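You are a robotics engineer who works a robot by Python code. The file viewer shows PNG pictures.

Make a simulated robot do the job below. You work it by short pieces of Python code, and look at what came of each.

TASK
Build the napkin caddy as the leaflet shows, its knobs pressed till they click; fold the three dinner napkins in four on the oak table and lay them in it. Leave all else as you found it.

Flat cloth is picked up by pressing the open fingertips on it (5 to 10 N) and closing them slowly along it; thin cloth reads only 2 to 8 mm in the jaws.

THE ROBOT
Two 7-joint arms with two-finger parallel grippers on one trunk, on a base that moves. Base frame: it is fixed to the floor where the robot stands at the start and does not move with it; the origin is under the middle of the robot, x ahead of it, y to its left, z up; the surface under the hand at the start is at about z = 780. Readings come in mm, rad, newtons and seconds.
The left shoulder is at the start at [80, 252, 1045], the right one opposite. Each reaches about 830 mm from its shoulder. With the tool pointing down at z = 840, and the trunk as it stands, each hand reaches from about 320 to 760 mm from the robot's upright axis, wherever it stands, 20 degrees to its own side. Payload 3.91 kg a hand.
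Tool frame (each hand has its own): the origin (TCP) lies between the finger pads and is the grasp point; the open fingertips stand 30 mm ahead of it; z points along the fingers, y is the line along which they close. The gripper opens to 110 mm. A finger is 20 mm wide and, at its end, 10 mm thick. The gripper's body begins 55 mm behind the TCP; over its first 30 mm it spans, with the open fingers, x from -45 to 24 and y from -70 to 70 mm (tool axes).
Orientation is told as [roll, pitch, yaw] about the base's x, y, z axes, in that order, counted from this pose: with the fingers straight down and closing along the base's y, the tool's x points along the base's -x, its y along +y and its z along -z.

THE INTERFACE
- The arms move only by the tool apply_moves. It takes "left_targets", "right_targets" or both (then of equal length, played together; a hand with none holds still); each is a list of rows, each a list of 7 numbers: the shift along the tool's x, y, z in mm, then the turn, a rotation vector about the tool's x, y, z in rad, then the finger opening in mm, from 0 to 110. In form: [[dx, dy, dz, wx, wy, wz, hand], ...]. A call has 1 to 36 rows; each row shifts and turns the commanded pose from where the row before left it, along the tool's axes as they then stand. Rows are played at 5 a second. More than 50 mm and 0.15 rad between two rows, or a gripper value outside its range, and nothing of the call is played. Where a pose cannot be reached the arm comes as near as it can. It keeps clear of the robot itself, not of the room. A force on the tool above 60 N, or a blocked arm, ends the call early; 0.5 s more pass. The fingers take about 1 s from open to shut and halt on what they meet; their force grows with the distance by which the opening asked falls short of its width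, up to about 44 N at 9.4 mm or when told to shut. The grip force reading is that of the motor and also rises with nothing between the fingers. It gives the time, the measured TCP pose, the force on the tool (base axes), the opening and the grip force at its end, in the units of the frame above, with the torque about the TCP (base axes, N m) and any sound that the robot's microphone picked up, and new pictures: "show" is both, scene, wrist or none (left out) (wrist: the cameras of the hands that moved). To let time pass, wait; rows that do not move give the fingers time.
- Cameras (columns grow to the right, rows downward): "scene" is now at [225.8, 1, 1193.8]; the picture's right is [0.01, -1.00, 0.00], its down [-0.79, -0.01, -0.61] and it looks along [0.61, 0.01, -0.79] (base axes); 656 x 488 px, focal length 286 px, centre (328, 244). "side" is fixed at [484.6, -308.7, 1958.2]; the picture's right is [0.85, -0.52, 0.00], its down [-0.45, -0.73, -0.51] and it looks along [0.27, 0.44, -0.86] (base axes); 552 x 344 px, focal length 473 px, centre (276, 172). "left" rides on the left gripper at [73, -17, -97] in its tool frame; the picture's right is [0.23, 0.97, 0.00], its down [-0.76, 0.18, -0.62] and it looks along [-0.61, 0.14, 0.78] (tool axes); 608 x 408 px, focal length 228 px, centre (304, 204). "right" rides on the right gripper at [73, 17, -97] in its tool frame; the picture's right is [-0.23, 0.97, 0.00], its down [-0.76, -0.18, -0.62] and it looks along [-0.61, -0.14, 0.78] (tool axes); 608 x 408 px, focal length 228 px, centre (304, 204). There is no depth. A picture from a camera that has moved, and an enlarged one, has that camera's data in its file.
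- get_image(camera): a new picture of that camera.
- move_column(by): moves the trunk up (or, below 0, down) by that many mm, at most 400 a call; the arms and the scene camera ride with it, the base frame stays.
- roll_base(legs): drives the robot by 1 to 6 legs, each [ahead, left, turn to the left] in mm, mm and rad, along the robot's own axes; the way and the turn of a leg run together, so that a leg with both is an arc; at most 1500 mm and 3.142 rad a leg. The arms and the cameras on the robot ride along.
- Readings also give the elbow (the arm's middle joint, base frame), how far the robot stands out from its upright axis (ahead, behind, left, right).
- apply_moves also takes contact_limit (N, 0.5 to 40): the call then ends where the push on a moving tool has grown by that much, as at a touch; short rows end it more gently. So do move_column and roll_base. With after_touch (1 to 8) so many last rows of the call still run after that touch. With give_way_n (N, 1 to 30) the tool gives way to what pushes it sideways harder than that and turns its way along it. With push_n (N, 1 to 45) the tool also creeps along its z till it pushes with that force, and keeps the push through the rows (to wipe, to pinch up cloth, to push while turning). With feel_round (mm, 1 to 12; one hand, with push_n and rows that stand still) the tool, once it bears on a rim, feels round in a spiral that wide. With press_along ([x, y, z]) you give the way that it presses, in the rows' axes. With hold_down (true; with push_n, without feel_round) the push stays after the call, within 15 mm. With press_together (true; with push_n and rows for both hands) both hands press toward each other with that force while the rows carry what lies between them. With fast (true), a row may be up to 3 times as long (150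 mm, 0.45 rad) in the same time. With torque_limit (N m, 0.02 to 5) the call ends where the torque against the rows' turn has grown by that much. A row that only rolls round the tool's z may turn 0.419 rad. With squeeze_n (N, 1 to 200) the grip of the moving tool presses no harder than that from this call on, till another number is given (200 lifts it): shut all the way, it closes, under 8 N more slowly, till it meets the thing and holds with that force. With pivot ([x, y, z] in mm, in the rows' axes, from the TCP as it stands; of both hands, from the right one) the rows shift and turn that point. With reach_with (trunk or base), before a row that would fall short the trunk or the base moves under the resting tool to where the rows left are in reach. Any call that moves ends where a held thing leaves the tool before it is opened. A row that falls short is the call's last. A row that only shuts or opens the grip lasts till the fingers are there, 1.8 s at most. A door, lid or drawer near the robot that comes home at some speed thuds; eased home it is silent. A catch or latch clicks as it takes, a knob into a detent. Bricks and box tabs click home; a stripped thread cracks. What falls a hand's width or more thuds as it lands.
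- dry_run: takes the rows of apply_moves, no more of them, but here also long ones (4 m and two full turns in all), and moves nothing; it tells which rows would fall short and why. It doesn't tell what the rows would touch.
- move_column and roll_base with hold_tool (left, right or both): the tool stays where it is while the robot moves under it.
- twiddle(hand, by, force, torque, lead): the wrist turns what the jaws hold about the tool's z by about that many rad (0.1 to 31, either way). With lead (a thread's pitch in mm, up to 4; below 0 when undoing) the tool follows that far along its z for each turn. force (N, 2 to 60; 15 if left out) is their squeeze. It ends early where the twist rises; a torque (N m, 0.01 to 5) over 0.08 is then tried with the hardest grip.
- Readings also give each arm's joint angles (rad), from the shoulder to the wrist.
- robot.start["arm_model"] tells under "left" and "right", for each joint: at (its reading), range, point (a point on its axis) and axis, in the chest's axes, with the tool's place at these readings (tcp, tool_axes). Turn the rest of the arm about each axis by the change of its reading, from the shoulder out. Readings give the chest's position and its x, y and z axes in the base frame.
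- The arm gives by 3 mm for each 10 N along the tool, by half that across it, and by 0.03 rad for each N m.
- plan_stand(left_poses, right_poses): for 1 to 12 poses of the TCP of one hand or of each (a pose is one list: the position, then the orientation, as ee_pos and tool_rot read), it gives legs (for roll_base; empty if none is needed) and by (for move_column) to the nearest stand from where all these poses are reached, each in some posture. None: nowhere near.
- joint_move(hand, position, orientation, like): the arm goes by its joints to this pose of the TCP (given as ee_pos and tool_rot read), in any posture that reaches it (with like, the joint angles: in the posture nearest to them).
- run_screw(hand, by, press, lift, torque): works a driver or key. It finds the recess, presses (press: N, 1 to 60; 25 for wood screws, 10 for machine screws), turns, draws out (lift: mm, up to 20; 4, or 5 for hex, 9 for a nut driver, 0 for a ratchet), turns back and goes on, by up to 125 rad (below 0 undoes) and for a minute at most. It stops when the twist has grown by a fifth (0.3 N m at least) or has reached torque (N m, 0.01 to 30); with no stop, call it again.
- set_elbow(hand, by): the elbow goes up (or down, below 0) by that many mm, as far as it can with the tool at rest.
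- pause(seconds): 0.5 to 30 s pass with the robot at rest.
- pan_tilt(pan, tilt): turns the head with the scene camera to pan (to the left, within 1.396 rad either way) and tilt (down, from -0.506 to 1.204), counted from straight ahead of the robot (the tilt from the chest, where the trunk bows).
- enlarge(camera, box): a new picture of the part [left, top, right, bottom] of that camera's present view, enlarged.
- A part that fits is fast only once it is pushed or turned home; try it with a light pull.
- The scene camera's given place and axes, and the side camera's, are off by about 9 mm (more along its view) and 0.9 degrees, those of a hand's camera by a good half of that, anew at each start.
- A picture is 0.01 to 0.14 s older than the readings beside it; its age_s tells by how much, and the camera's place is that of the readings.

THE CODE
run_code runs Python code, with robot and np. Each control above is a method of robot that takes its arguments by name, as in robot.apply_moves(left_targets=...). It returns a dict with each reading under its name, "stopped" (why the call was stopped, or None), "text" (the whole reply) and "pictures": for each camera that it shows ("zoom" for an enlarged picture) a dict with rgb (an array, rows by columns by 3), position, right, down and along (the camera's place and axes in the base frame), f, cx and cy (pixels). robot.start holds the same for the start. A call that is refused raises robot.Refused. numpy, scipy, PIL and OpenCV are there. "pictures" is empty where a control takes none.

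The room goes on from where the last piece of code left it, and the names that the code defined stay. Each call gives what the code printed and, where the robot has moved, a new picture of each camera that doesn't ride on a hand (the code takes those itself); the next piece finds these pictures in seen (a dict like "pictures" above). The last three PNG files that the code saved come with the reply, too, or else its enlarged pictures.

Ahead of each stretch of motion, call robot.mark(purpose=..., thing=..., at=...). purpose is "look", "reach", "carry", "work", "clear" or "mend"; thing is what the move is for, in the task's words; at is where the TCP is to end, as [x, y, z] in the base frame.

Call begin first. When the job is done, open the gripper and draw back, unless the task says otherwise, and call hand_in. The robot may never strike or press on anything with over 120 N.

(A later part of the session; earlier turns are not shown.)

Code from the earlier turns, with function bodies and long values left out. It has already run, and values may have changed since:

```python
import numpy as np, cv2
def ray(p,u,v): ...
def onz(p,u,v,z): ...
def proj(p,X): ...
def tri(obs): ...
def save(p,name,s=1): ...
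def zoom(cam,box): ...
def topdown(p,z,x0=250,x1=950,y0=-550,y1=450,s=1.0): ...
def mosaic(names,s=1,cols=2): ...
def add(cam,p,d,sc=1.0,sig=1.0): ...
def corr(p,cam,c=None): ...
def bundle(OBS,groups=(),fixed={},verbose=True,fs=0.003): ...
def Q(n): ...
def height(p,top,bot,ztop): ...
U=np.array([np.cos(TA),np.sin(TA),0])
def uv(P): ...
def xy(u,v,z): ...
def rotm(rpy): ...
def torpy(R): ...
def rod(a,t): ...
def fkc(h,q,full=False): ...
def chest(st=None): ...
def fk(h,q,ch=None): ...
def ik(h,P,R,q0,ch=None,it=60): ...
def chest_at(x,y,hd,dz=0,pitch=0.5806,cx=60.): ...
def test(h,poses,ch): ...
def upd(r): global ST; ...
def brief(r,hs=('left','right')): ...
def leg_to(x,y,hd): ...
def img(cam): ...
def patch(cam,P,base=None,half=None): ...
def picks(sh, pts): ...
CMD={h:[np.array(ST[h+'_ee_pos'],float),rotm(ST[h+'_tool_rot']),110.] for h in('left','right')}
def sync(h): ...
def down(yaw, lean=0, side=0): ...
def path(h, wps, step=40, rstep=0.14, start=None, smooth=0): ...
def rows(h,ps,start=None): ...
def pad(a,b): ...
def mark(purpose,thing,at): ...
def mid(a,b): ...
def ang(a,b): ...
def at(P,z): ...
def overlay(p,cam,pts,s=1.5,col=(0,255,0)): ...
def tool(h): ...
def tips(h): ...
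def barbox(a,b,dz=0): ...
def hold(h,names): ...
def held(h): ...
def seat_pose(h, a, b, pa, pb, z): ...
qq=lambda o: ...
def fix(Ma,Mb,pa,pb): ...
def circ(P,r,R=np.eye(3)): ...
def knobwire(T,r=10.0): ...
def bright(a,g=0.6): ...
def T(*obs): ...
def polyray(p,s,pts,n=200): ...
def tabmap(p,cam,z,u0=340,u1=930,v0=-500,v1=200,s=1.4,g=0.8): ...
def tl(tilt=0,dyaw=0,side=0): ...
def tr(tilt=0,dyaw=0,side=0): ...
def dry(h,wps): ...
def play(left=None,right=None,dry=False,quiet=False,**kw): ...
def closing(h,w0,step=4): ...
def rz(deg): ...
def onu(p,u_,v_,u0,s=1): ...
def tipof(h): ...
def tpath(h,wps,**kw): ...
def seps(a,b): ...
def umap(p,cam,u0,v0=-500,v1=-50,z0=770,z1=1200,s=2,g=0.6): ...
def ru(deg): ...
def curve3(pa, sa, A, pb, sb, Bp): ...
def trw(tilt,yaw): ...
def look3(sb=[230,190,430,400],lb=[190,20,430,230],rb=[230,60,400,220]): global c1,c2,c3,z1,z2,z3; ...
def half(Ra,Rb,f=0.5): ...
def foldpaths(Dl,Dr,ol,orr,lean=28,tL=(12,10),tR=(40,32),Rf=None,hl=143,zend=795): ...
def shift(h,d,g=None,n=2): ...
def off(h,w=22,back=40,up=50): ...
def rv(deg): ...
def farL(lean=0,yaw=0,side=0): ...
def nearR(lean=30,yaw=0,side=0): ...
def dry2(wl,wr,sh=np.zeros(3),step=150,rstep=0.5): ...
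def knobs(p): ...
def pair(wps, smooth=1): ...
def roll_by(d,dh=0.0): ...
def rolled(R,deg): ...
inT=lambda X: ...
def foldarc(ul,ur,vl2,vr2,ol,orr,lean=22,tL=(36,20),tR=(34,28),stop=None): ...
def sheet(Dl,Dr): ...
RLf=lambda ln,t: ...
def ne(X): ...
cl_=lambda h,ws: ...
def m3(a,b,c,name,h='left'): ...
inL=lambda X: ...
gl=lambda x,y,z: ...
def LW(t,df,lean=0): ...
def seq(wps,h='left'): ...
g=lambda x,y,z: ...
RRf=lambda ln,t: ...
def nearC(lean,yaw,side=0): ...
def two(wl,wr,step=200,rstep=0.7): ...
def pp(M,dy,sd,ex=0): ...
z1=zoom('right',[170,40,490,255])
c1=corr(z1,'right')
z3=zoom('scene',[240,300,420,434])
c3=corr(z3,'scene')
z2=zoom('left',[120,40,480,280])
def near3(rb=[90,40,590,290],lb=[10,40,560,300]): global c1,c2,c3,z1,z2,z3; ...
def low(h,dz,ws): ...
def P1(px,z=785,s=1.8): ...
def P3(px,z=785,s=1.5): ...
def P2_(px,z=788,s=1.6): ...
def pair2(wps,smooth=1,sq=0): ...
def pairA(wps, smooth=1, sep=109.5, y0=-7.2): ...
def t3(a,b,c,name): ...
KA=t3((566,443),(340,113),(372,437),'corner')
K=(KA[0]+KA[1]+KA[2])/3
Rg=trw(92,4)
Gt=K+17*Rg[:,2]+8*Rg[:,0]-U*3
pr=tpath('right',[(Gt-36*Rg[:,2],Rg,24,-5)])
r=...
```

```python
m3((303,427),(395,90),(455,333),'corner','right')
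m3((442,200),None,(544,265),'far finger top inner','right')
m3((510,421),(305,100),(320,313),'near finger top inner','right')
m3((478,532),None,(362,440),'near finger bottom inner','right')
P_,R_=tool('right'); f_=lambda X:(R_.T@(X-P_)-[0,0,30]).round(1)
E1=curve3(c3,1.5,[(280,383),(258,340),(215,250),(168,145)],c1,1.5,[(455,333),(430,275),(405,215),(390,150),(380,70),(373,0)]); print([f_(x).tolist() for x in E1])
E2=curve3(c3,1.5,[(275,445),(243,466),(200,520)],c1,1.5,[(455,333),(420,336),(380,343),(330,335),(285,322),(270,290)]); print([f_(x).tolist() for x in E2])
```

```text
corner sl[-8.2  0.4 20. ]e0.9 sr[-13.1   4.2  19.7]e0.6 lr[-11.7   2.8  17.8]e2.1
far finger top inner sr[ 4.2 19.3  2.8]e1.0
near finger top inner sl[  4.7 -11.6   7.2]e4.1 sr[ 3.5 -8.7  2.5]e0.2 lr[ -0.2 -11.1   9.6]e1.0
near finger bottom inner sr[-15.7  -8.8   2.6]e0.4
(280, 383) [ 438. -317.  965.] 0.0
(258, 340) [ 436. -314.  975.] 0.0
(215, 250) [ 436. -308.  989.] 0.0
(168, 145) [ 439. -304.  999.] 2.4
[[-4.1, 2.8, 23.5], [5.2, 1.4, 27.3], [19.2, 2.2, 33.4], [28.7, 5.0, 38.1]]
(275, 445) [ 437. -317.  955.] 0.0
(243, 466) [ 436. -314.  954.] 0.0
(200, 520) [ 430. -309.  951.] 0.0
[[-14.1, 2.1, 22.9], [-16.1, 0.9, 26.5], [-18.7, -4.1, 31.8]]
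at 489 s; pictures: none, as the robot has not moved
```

```python
Rg=CMD['right'][1]; Gt=tipof('right')+35*Rg[:,2]-4*Rg[:,1]+1*Rg[:,0]
pr=tpath('right',[(Gt-20*Rg[:,2],Rg,24,-2),(Gt,Rg,24,-2)])
mark('mend','blue napkin',pr[-1][0]); r=play(None,pr)
look3([330,265,420,340],[240,90,320,170],[255,130,365,230])
```

```text
t 490.5 stopped: None
right [493.9, -238.1, 970.3] [3.104, 1.536, 1.819] F [-0.4, -0.2, 0.0] T [0.0, 0.01, -0.07] w 24.5 gf 0.2 q [ 1.58  0.96 -1.17  2.12 -0.4   0.56 -1.44]
{"right joints allow a turn about the tool's z of": [5.585, -2.269]}
at 492 s; pictures: scene, side, a.png, b.png, c.png
```

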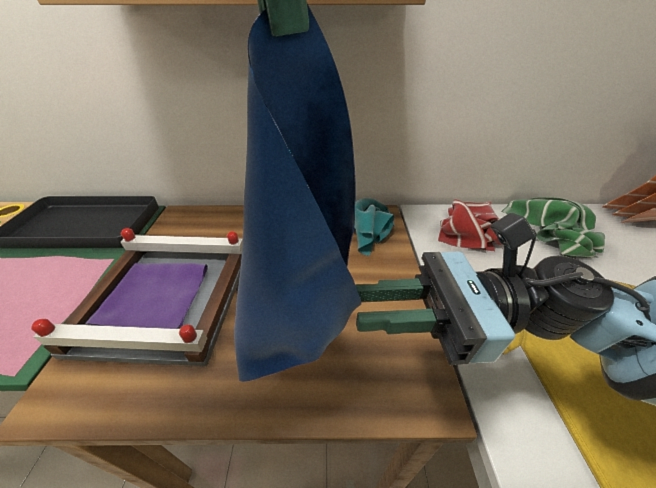

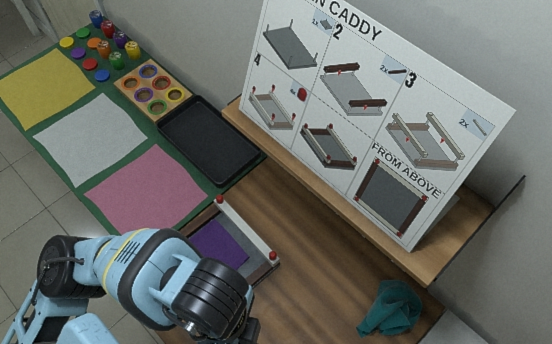

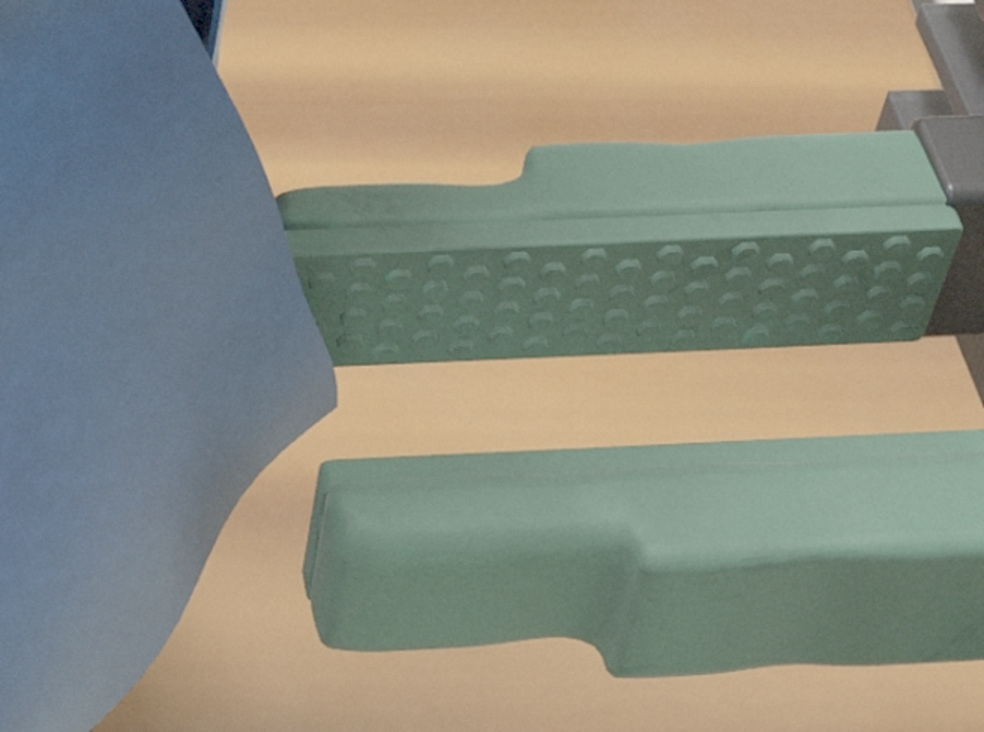

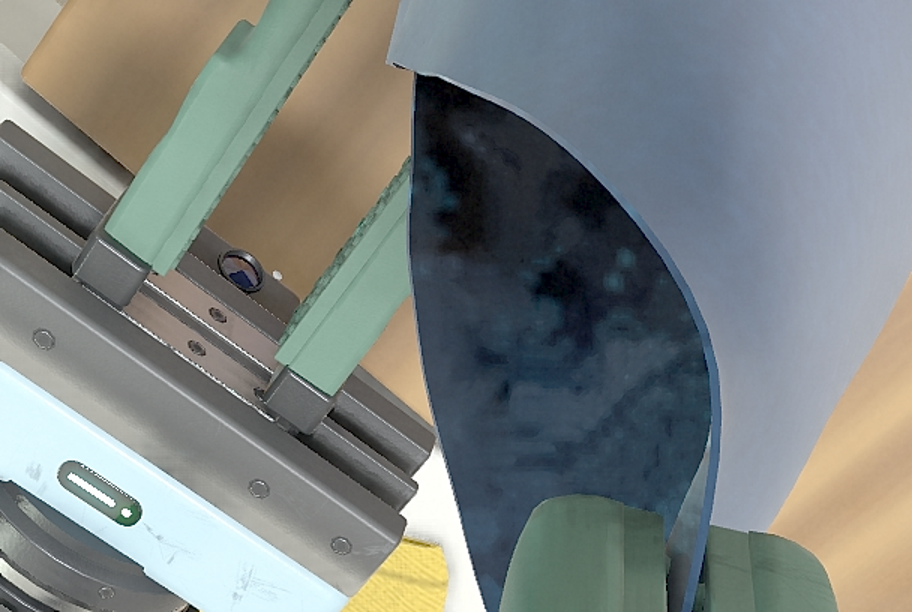

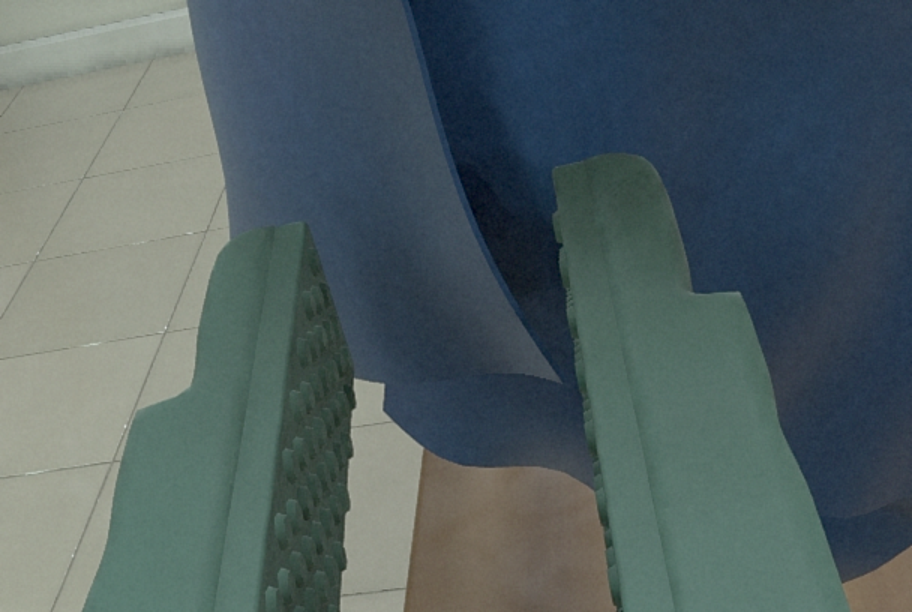

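```python
m3((338,406),None,(562,382),'corner','right')
m3((320,463),None,(305,223),'near finger top inner','right')
m3((303,570),None,(354,372),'near finger bottom inner','right')
P_,R_=tool('right'); f_=lambda X:(R_.T@(X-P_)-[0,0,30]).round(1)
E1=curve3(c3,1.5,[(333,365),(310,300),(280,205),(220,70)],c1,1.5,[(562,382),(520,315),(485,245),(455,175),(435,100),(408,0)]); print([f_(x).tolist() for x in E1])
E2=curve3(c3,1.5,[(300,440),(262,470),(230,510)],c1,1.5,[(562,382),(510,374),(460,377),(420,383),(385,383),(355,378)]); print([f_(x).tolist() for x in E2])
```

```text
corner sr[-19.5  14.5  -4.1]e0.3
near finger top inner sr[ 2.7 -9.2  3.8]e0.0
near finger bottom inner sr[-17.3  -8.8   3.3]e0.3
(333, 365) [ 442. -308.  964.] 0.0
(310, 300) [ 438. -304.  979.] 0.0
(280, 205) [ 437. -300.  995.] 0.2
(220, 70) [ 442. -296.  999.] 7.6
[[-7.7, 11.0, -1.8], [7.4, 7.9, 2.7], [23.0, 7.4, 7.4], [27.2, 12.6, 10.7]]
(300, 440) [ 441. -305.  950.] 0.0
(262, 470) [ 439. -300.  948.] 0.0
(230, 510) [ 435. -297.  946.] 0.0
[[-21.0, 11.0, 0.6], [-23.4, 8.9, 5.0], [-25.6, 5.3, 8.9]]
at 492 s; pictures: none, as the robot has not moved
```

```python
Rg=CMD['right'][1]; Gt=tipof('right')+3*Rg[:,2]-6*Rg[:,0]
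pr=tpath('right',[(Gt,Rg,24,-2),(Gt+2*Rg[:,2],Rg,12,-1),(Gt+2*Rg[:,2],Rg,0,-2)])
mark('mend','blue napkin',pr[-1][0]); r=play(None,pr)
look3([325,270,405,340],[240,60,330,150],[255,130,365,230])
```

```text
t 493.4 stopped: None
right [492.1, -232.7, 964.4] [3.129, 1.536, 1.843] F [-0.4, -0.3, 0.1] T [-0.02, 0.01, -0.07] w 1.7 gf 44.4 q [ 1.57  0.94 -1.17  2.11 -0.41  0.55 -1.44]
{'left_mean force': [0.61, -0.42, -0.76], 'right_mean force': [-0.26, -0.23, 0.07], "right joints allow a turn about the tool's z of": [5.585, -2.269]}
at 494 s; pictures: scene, side, a.png, b.png, c.png
```

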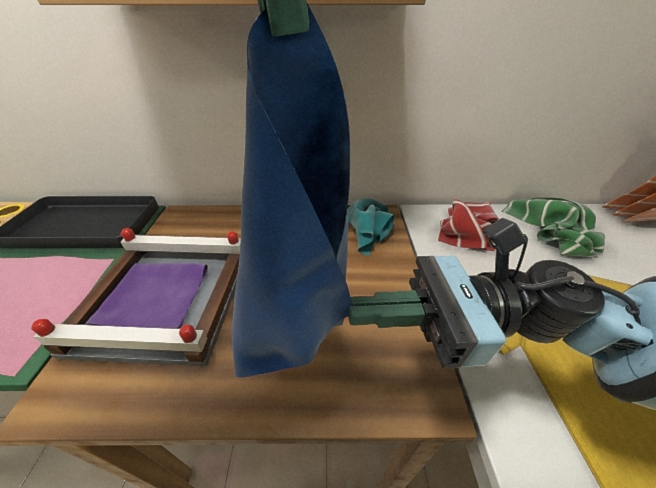

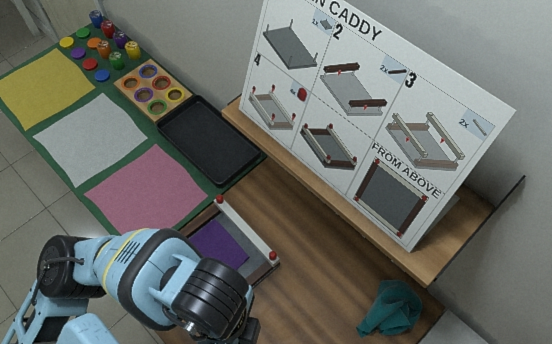

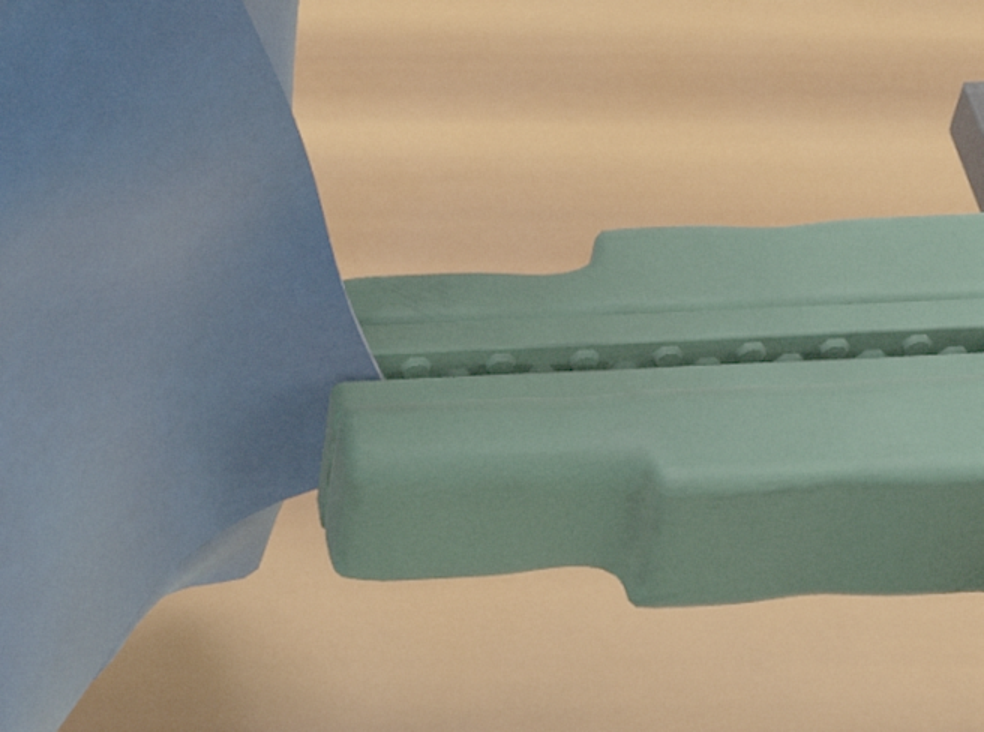

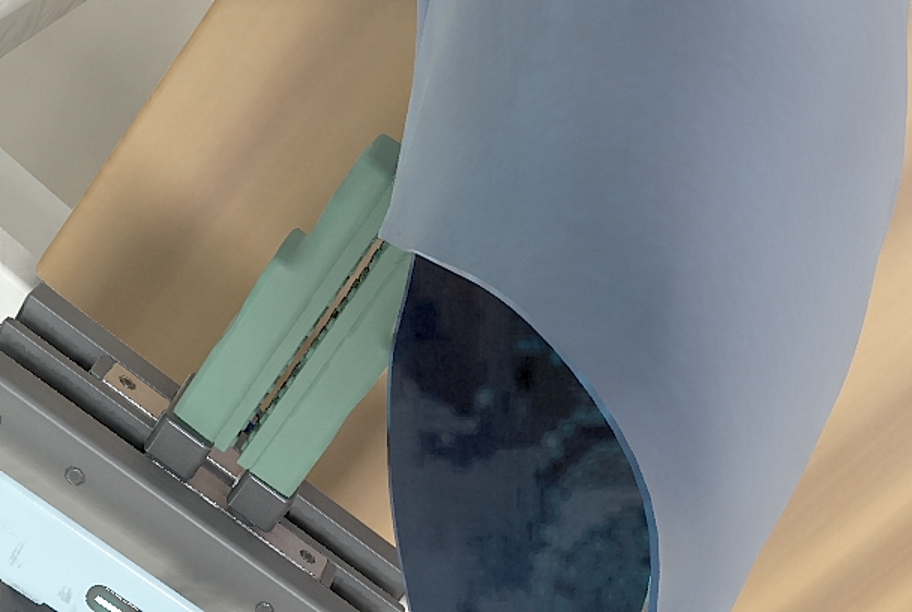

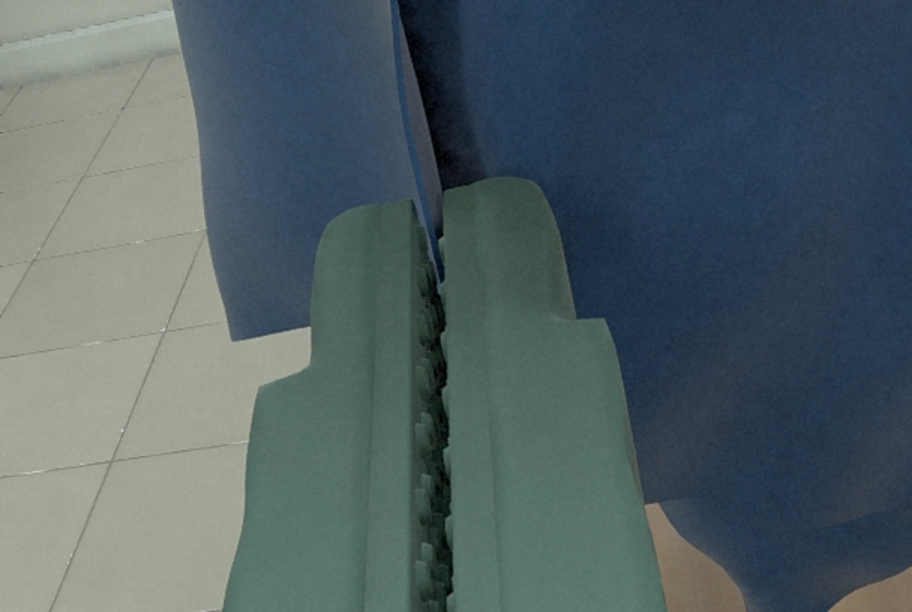

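```python
RL_,RQ=CMD['left'][1],CMD['right'][1]
wl=[(xy(460,-215,1195),rolled(tl(10),72),0,-10),(xy(466,-165,1150),rolled(tl(24),25),0,-7),(xy(468,-138,1110),tl(34),0,-4)]
wr=[(xy(445,-388,1030),trw(72,2),0,-10),(xy(462,-402,1085),trw(48,0),0,-7),(xy(468,-400,1110),tr(32),0,-4)]
pl=tpath('left',wl,smooth=1,rstep=0.147); pr=tpath('right',wr,smooth=1,rstep=0.147); print(len(pl),len(pr),seps(pl,pr))
r=play(pl,pr,dry=True)
if 'every row' in r['text'] and len(pl)==len(pr):
    mark('mend','blue napkin',pr[-1][0]); r=play(pl,pr)
    s=img('scene'); save(bright(s,0.55),'a.png',1.6)
```

```text
21 21 [234. 231. 230. 229. 228. 229. 230. 233. 236. 238. 237. 235. 235. 236. 238. 241. 245. 248. 252. 256. 262.]
21 rows every row is in reach
t 498.5 stopped: None
left [484.0, -20.5, 1135.2] [-0.003, 0.591, 1.779] F [0.3, -0.4, -0.1] T [0.05, 0.02, -0.04] w 1.7 gf 44.2 q [ 2.62  0.84 -1.44  1.76 -0.84  1.46 -0.51]
right [545.3, -306.8, 1135.7] [0.003, 0.557, -1.358] F [-0.2, 0.2, -0.6] T [-0.01, 0.0, 0.0] w 1.7 gf 43.8 q [ 2.6   0.81 -1.39  1.76 -0.88  1.49 -0.44]
{"left joints allow a turn about the tool's z of": [2.618, -3.665], "right joints allow a turn about the tool's z of": [3.665, -2.793]}
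at 499 s; pictures: scene, side, a.png
```

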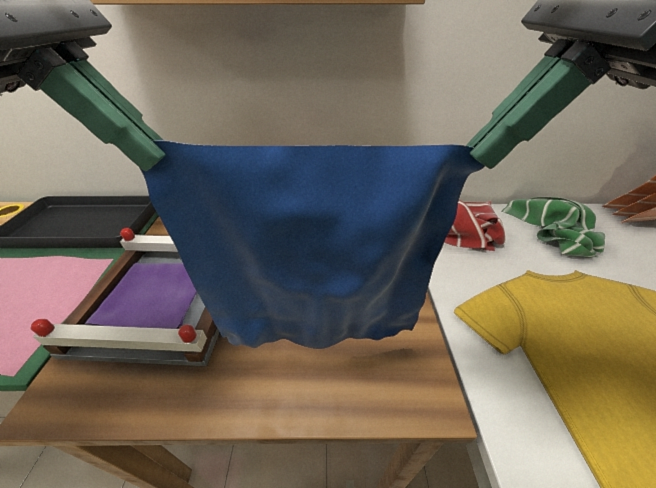

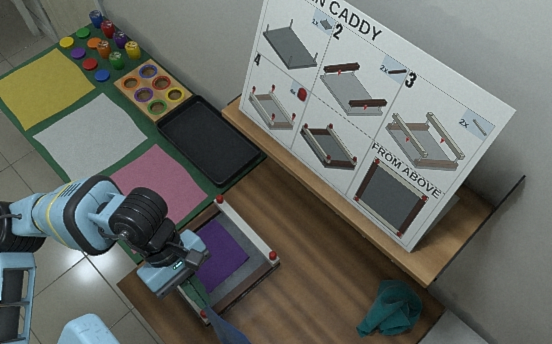

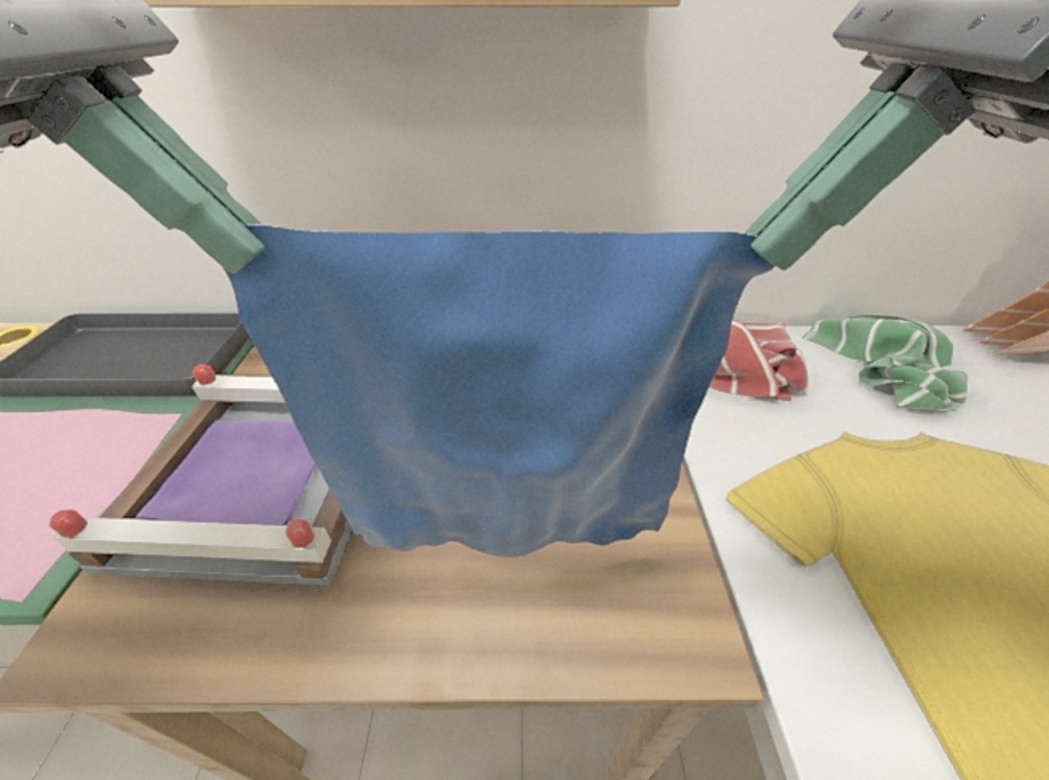

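```python
prof=[(400,1112,3),(345,1085,2),(340,1040,2),(400,1003,3),(540,918,6),(668,871,7)]
tls=[31,29,28,27,25,24]
wl=[(xy(u_,-138,z_),tl(t_),0,-n_) for (u_,z_,n_),t_ in zip(prof,tls)]
wr=[(xy(u_,-401,z_),tr(t_-1),0,-n_) for (u_,z_,n_),t_ in zip(prof,tls)]
pl=tpath('left',wl,smooth=2); pr=tpath('right',wr,smooth=2)
r=play(pl,pr,dry=True)
if 'every row' in r['text']:
    mark('work','blue napkin',pr[-1][0]); r=play(pl,pr)
    z3=zoom('scene',[200,200,470,440]); c3=corr(z3,'scene'); save(bright(z3,0.5),'a.png',1.5)
```

```text
23 rows every row is in reach
t 505.2 stopped: None
left [679.6, 17.5, 898.3] [-0.002, 0.414, 1.784] F [0.1, -0.4, -0.5] T [0.03, -0.01, -0.02] w 1.7 gf 43.9 q [ 2.17  0.46 -1.52  1.06 -1.24  1.4  -0.99]
right [739.4, -261.4, 898.1] [0.0, 0.403, -1.358] F [-0.1, -0.3, -0.2] T [0.03, -0.02, 0.01] w 1.7 gf 43.7 q [ 2.18  0.45 -1.54  1.08 -1.24  1.39 -0.96]
{"left joints allow a turn about the tool's z of": [1.92, -4.363], "right joints allow a turn about the tool's z of": [4.363, -1.92]}
at 505 s; pictures: scene, side, a.png
```

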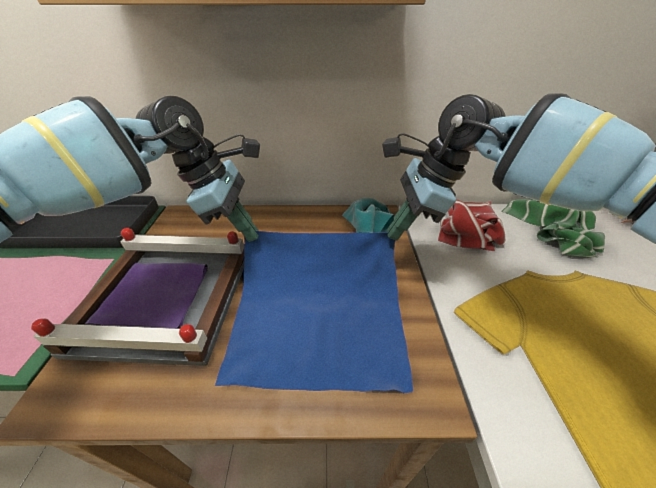

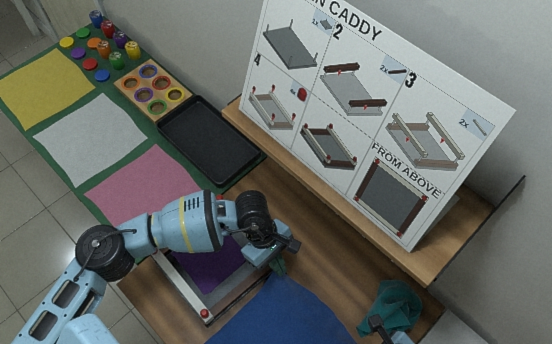

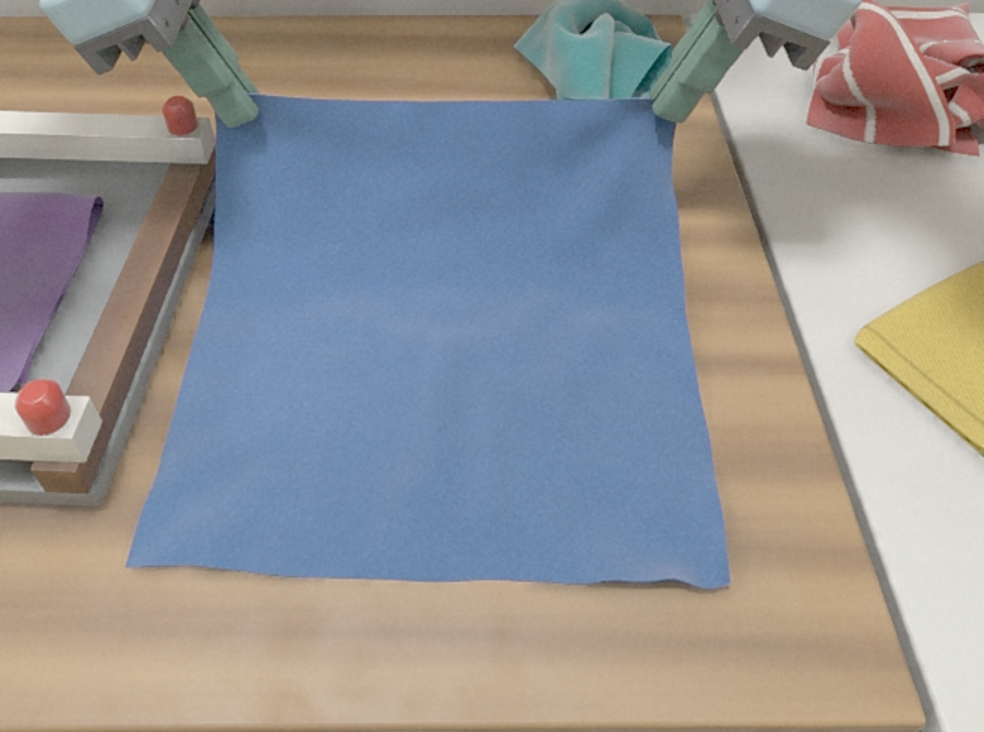

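```python
Dl=onz(c3,127.5/1.5,566.5/1.5,784); Dr=onz(c3,730/1.5,586/1.5,786)
print(uv(Dl),uv(Dr),np.linalg.norm(Dl-Dr))
for p in ((280,574),(430,580),(580,583),(211,280),(686,300),(190,370),(705,420)): print(p,uv(onz(c3,p[0]/1.5,p[1]/1.5,784)).round(0))
S,ysh=sheet(Dl,Dr); print(ysh,ne(tipof('left')),ne(tipof('right')))
zl_=zoom('left',[220,100,400,260]); save(bright(zl_,0.55),'a.png',1.3)
zr_=zoom('right',[220,100,400,260]); save(bright(zr_,0.55),'b.png',1.3)
zs=zoom('scene',[225,205,425,275]); save(bright(zs,0.5),'c.png',1.7)
```

```text
[ 431.119 -111.615  784.   ] [ 421.123 -395.296  786.   ] 283.8638931354885
(280, 574) [ 428. -185.  784.]
(430, 580) [ 425. -256.  784.]
(580, 583) [ 423. -326.  784.]
(211, 280) [ 606. -112.  784.]
(686, 300) [ 590. -407.  784.]
(190, 370) [ 540. -115.  784.]
(705, 420) [ 508. -402.  784.]
-2.0180973992971136 [237.7  18. ] [246.9 280.9]
at 505 s; pictures: a.png, b.png, c.png
```

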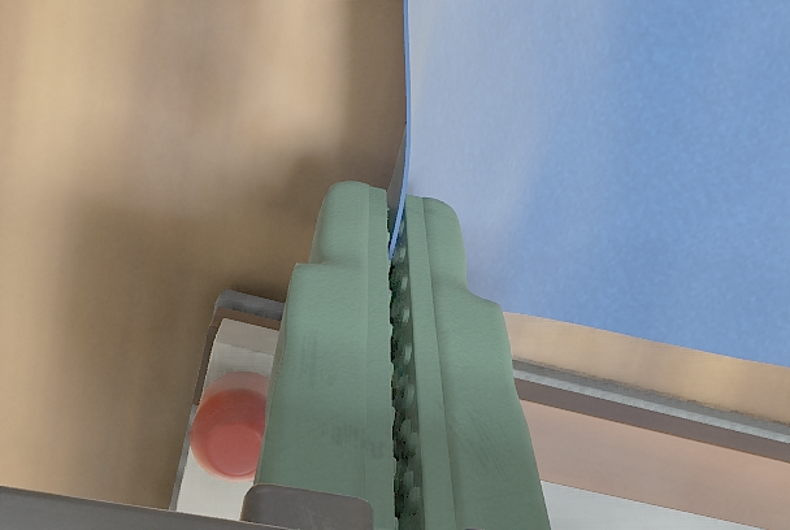

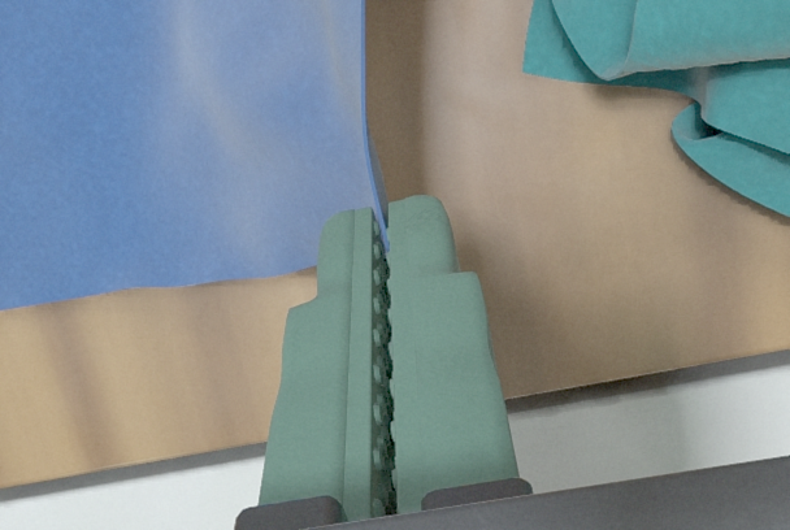

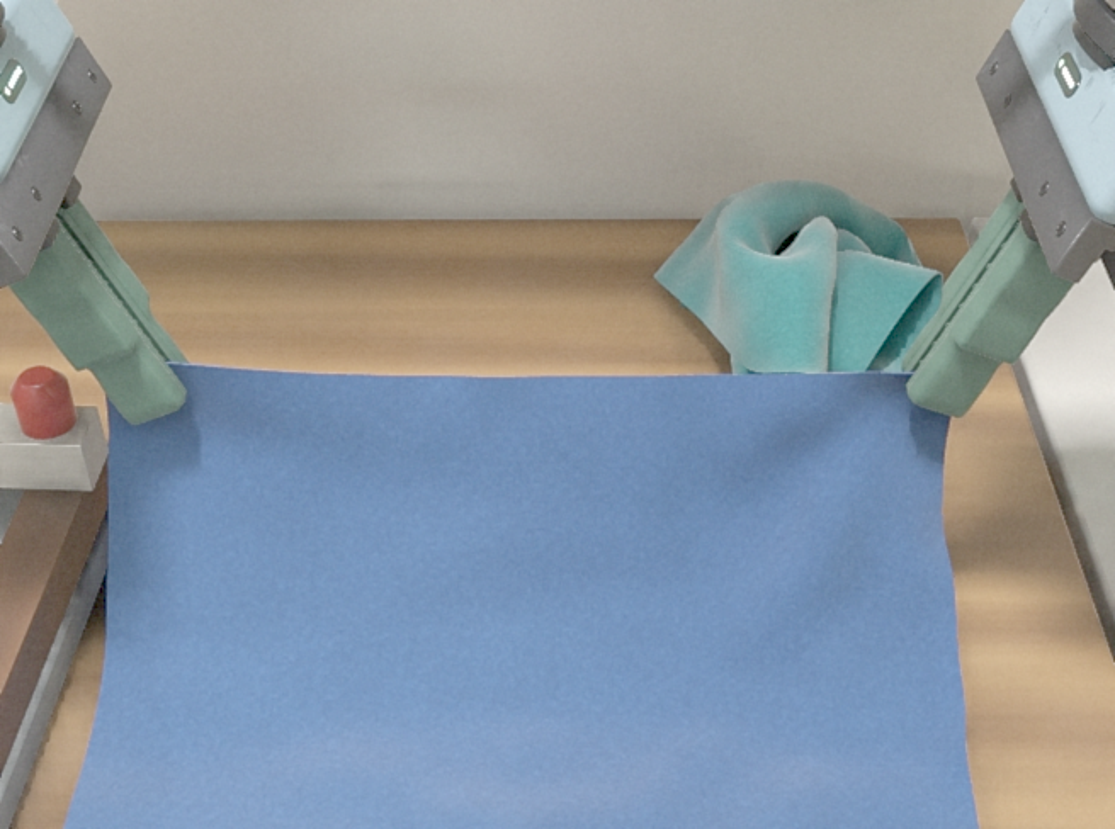

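```python
eL,eR=ne(tipof('left'))[1],ne(tipof('right'))[1]
aL=[(146,116),(84,85),(50,48),(25,19)]; aR=[(146,124),(80,91),(42,52),(16,20)]; lns=[2,10,17,20]; ns_=[4,3,3,3]
tL_=[23,21,20,19]; tR_=[22,22,21,21]
wl=[(S(n_,eL,h_),RLf(l_,t_),0,-k_) for (n_,h_),l_,t_,k_ in zip(aL,lns,tL_,ns_)]
wr=[(S(n_,eR,h_),RRf(l_,t_),0,-k_) for (n_,h_),l_,t_,k_ in zip(aR,lns,tR_,ns_)]
pl=tpath('left',wl,smooth=1); pr=tpath('right',wr,smooth=1); print(seps(pl,pr))
r=play(pl,pr,dry=True)
if 'every row' in r['text']:
    mark('work','blue napkin',pr[-1][0]); r=play(pl,pr)
    z3=zoom('scene',[190,270,460,440]); c3=corr(z3,'scene'); save(bright(z3,0.5),'a.png',1.6)
    z2=zoom('left',[150,40,480,290]); c2=corr(z2,'left'); save(bright(z2,0.55),'b.png',1.4)
    z1=zoom('right',[130,40,460,290]); c1=corr(z1,'right'); save(bright(z1,0.55),'c.png',1.4)
```

```text
[263. 263. 263. 263. 263. 263. 263. 263. 263. 263. 263. 263. 263.]
13 rows every row is in reach
t 508.4 stopped: None
left [461.9, -23.8, 828.6] [-0.368, 0.316, 1.646] F [0.4, -0.1, -0.1] T [0.01, 0.08, 0.0] w 1.7 gf 44.2 q [ 2.12  0.97 -1.72  2.34 -1.99  1.06 -0.19]
right [502.1, -303.8, 829.2] [0.368, 0.347, -1.248] F [-0.3, 0.1, -0.3] T [-0.02, 0.0, -0.02] w 1.7 gf 44.4 q [ 2.13  0.92 -1.74  2.41 -2.07  1.08  0.  ]
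{"left joints allow a turn about the tool's z of": [3.142, -3.316], "right joints allow a turn about the tool's z of": [3.142, -3.491]}
at 509 s; pictures: scene, side, a.png, b.png, c.png
```

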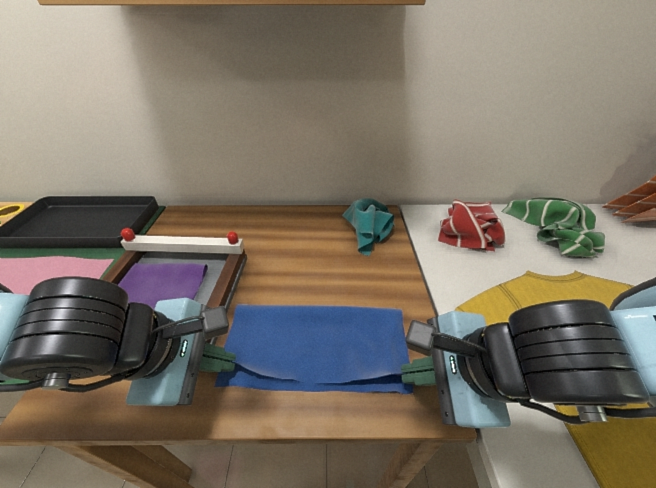

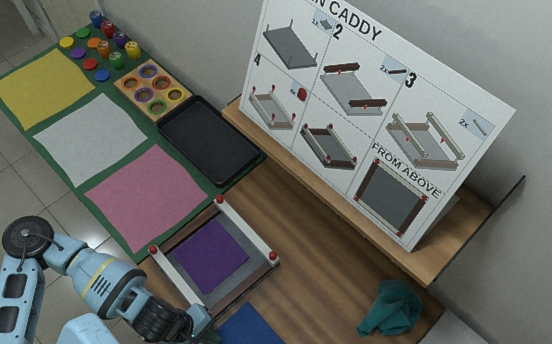

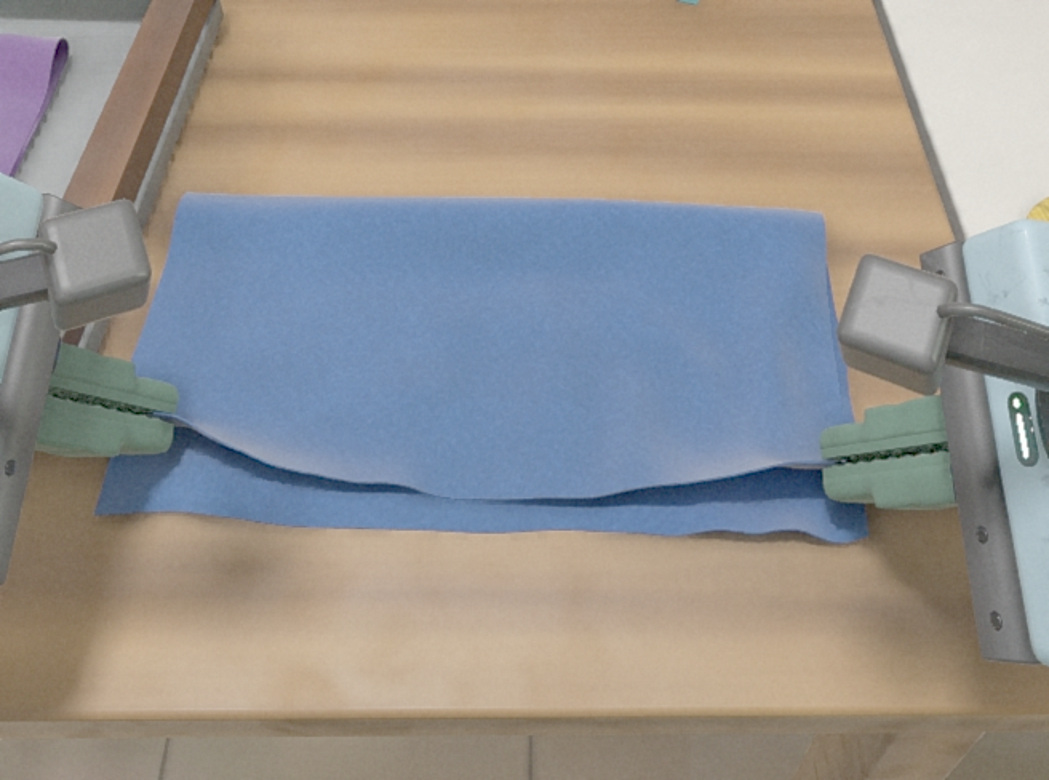

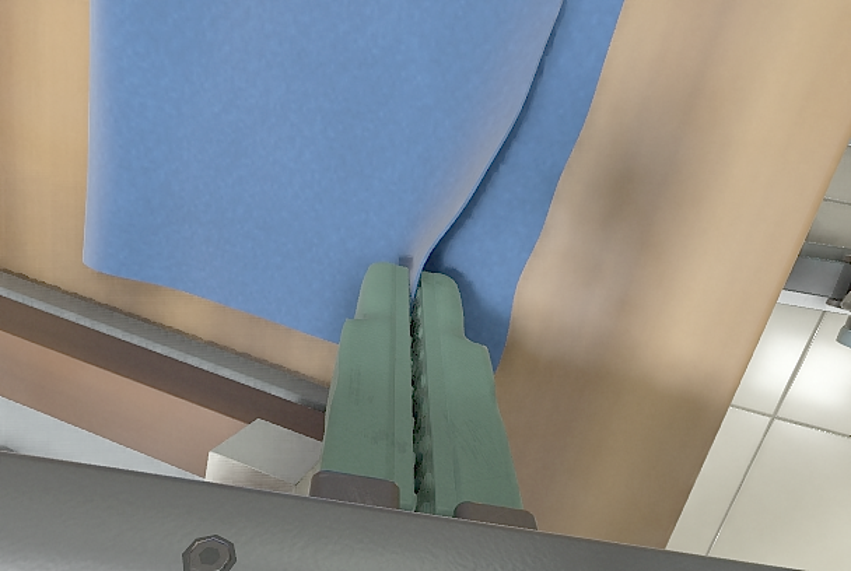

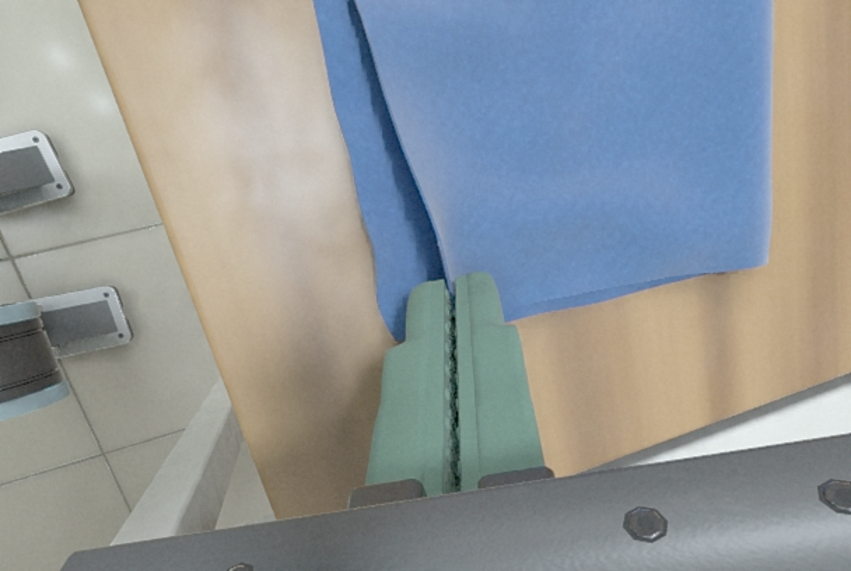

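```python
def Q3(p,z,s=1.6): return onz(c3,p[0]/s,p[1]/s,z)
for nm_,p,z_ in (('Nl',(96,515),784),('Nr',(868,540),786),('low mid',(500,532),784),('top mid',(500,499),790),('top mid hi',(500,499),797),('Cl',(183,194),792),('Cr',(823,213),792),('Cm',(520,199),792)):
    X=Q3(p,z_); print(nm_,uv(X).round(0),ne(X))
print(curve3(c3,1.6,[(300,470),(380,484),(420,492)],c2,1.4,[(412,275),(430,250),(470,195),(520,105),(562,0)]) and '')
print(uv(tipof('left')),uv(tipof('right')))
```

```text
Nl [ 430. -111.  784.] [-1.6 -0.8]
Nr [ 420. -395.  786.] [ -1.5 283.9]
low mid [ 423. -261.  784.] [ -2.5 149.7]
top mid [ 433. -261.  790.] [  6.8 149.3]
top mid hi [ 430. -261.  797.] [  3.8 149.6]
Cl [ 570. -111.  792.] [139.2  -5.6]
Cr [ 559. -405.  792.] [138.6 289.1]
Cm [ 567. -267.  792.] [141.7 150.6]
(300, 470) [ 440. -187.  798.] 0.0
(380, 484) [ 440. -213.  780.] 2.6
(420, 492) [ 445. -224.  756.] 6.1

[ 455.47  -130.485  802.   ] [ 437.218 -392.905  803.   ]
at 509 s; pictures: none, as the robot has not moved
```

```python
tl_,tq=tipof('left'),tipof('right'); RL_,RQ=CMD['left'][1],CMD['right'][1]
RF0,RN0=farL(-6,-2),nearC(2,-2)
up_=np.array([0,0,1.])
wl=[(tl_+up_*1,None,20,-2),(tl_-18*RL_[:,2]+up_*22,None,20,-2),(xy(520,-180,865),half(RL_,RF0,0.55),40,-7),(xy(555,-261,812),RF0,62,-7)]
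wr=[(tq+up_*1,None,20,-2),(tq-30*RQ[:,2]+up_*6,None,20,-2),(xy(425,-350,855),half(RQ,RN0,0.55),40,-7),(xy(434,-258,812),RN0,62,-7)]
pl=tpath('left',wl,rstep=0.147); pr=tpath('right',wr,rstep=0.147)
def sm(ps,k0,n=1):
    for _ in range(n):
        Ps=[p[0].copy() for p in ps]
        for k in range(k0,len(ps)-1): ps[k][0]=0.25*Ps[k-1]+0.5*Ps[k]+0.25*Ps[k+1]
    return ps
pl,pr=sm(pl,3,2),sm(pr,3,2); print(len(pl),len(pr))
r=play(pl,pr,dry=True)
if 'every row' in r['text']:
    mark('reach','blue napkin',pr[-1][0]); r=play(pl,pr)
    near3([20,20,608,300],[0,20,608,300])
```

```text
18 18
18 rows every row is in reach
t 513.1 stopped: None
left [601.2, -137.9, 841.8] [0.0, -0.106, -2.962] F [0.1, -0.3, 0.1] T [0.05, 0.02, 0.01] w 61.5 gf 0.0 q [ 2.18  0.16 -1.64  1.3  -1.44  1.56  1.09]
right [476.6, -159.9, 842.2] [0.002, -0.035, 0.181] F [0.0, 0.0, 0.2] T [0.0, 0.0, 0.0] w 61.5 gf 0.0 q [ 2.32  0.19 -1.76  1.86 -1.5   1.37 -1.45]
{"left joints allow a turn about the tool's z of": [4.014, -1.92], "right joints allow a turn about the tool's z of": [4.712, -1.396]}
at 513 s; pictures: scene, side, a.png, b.png, c.png
```

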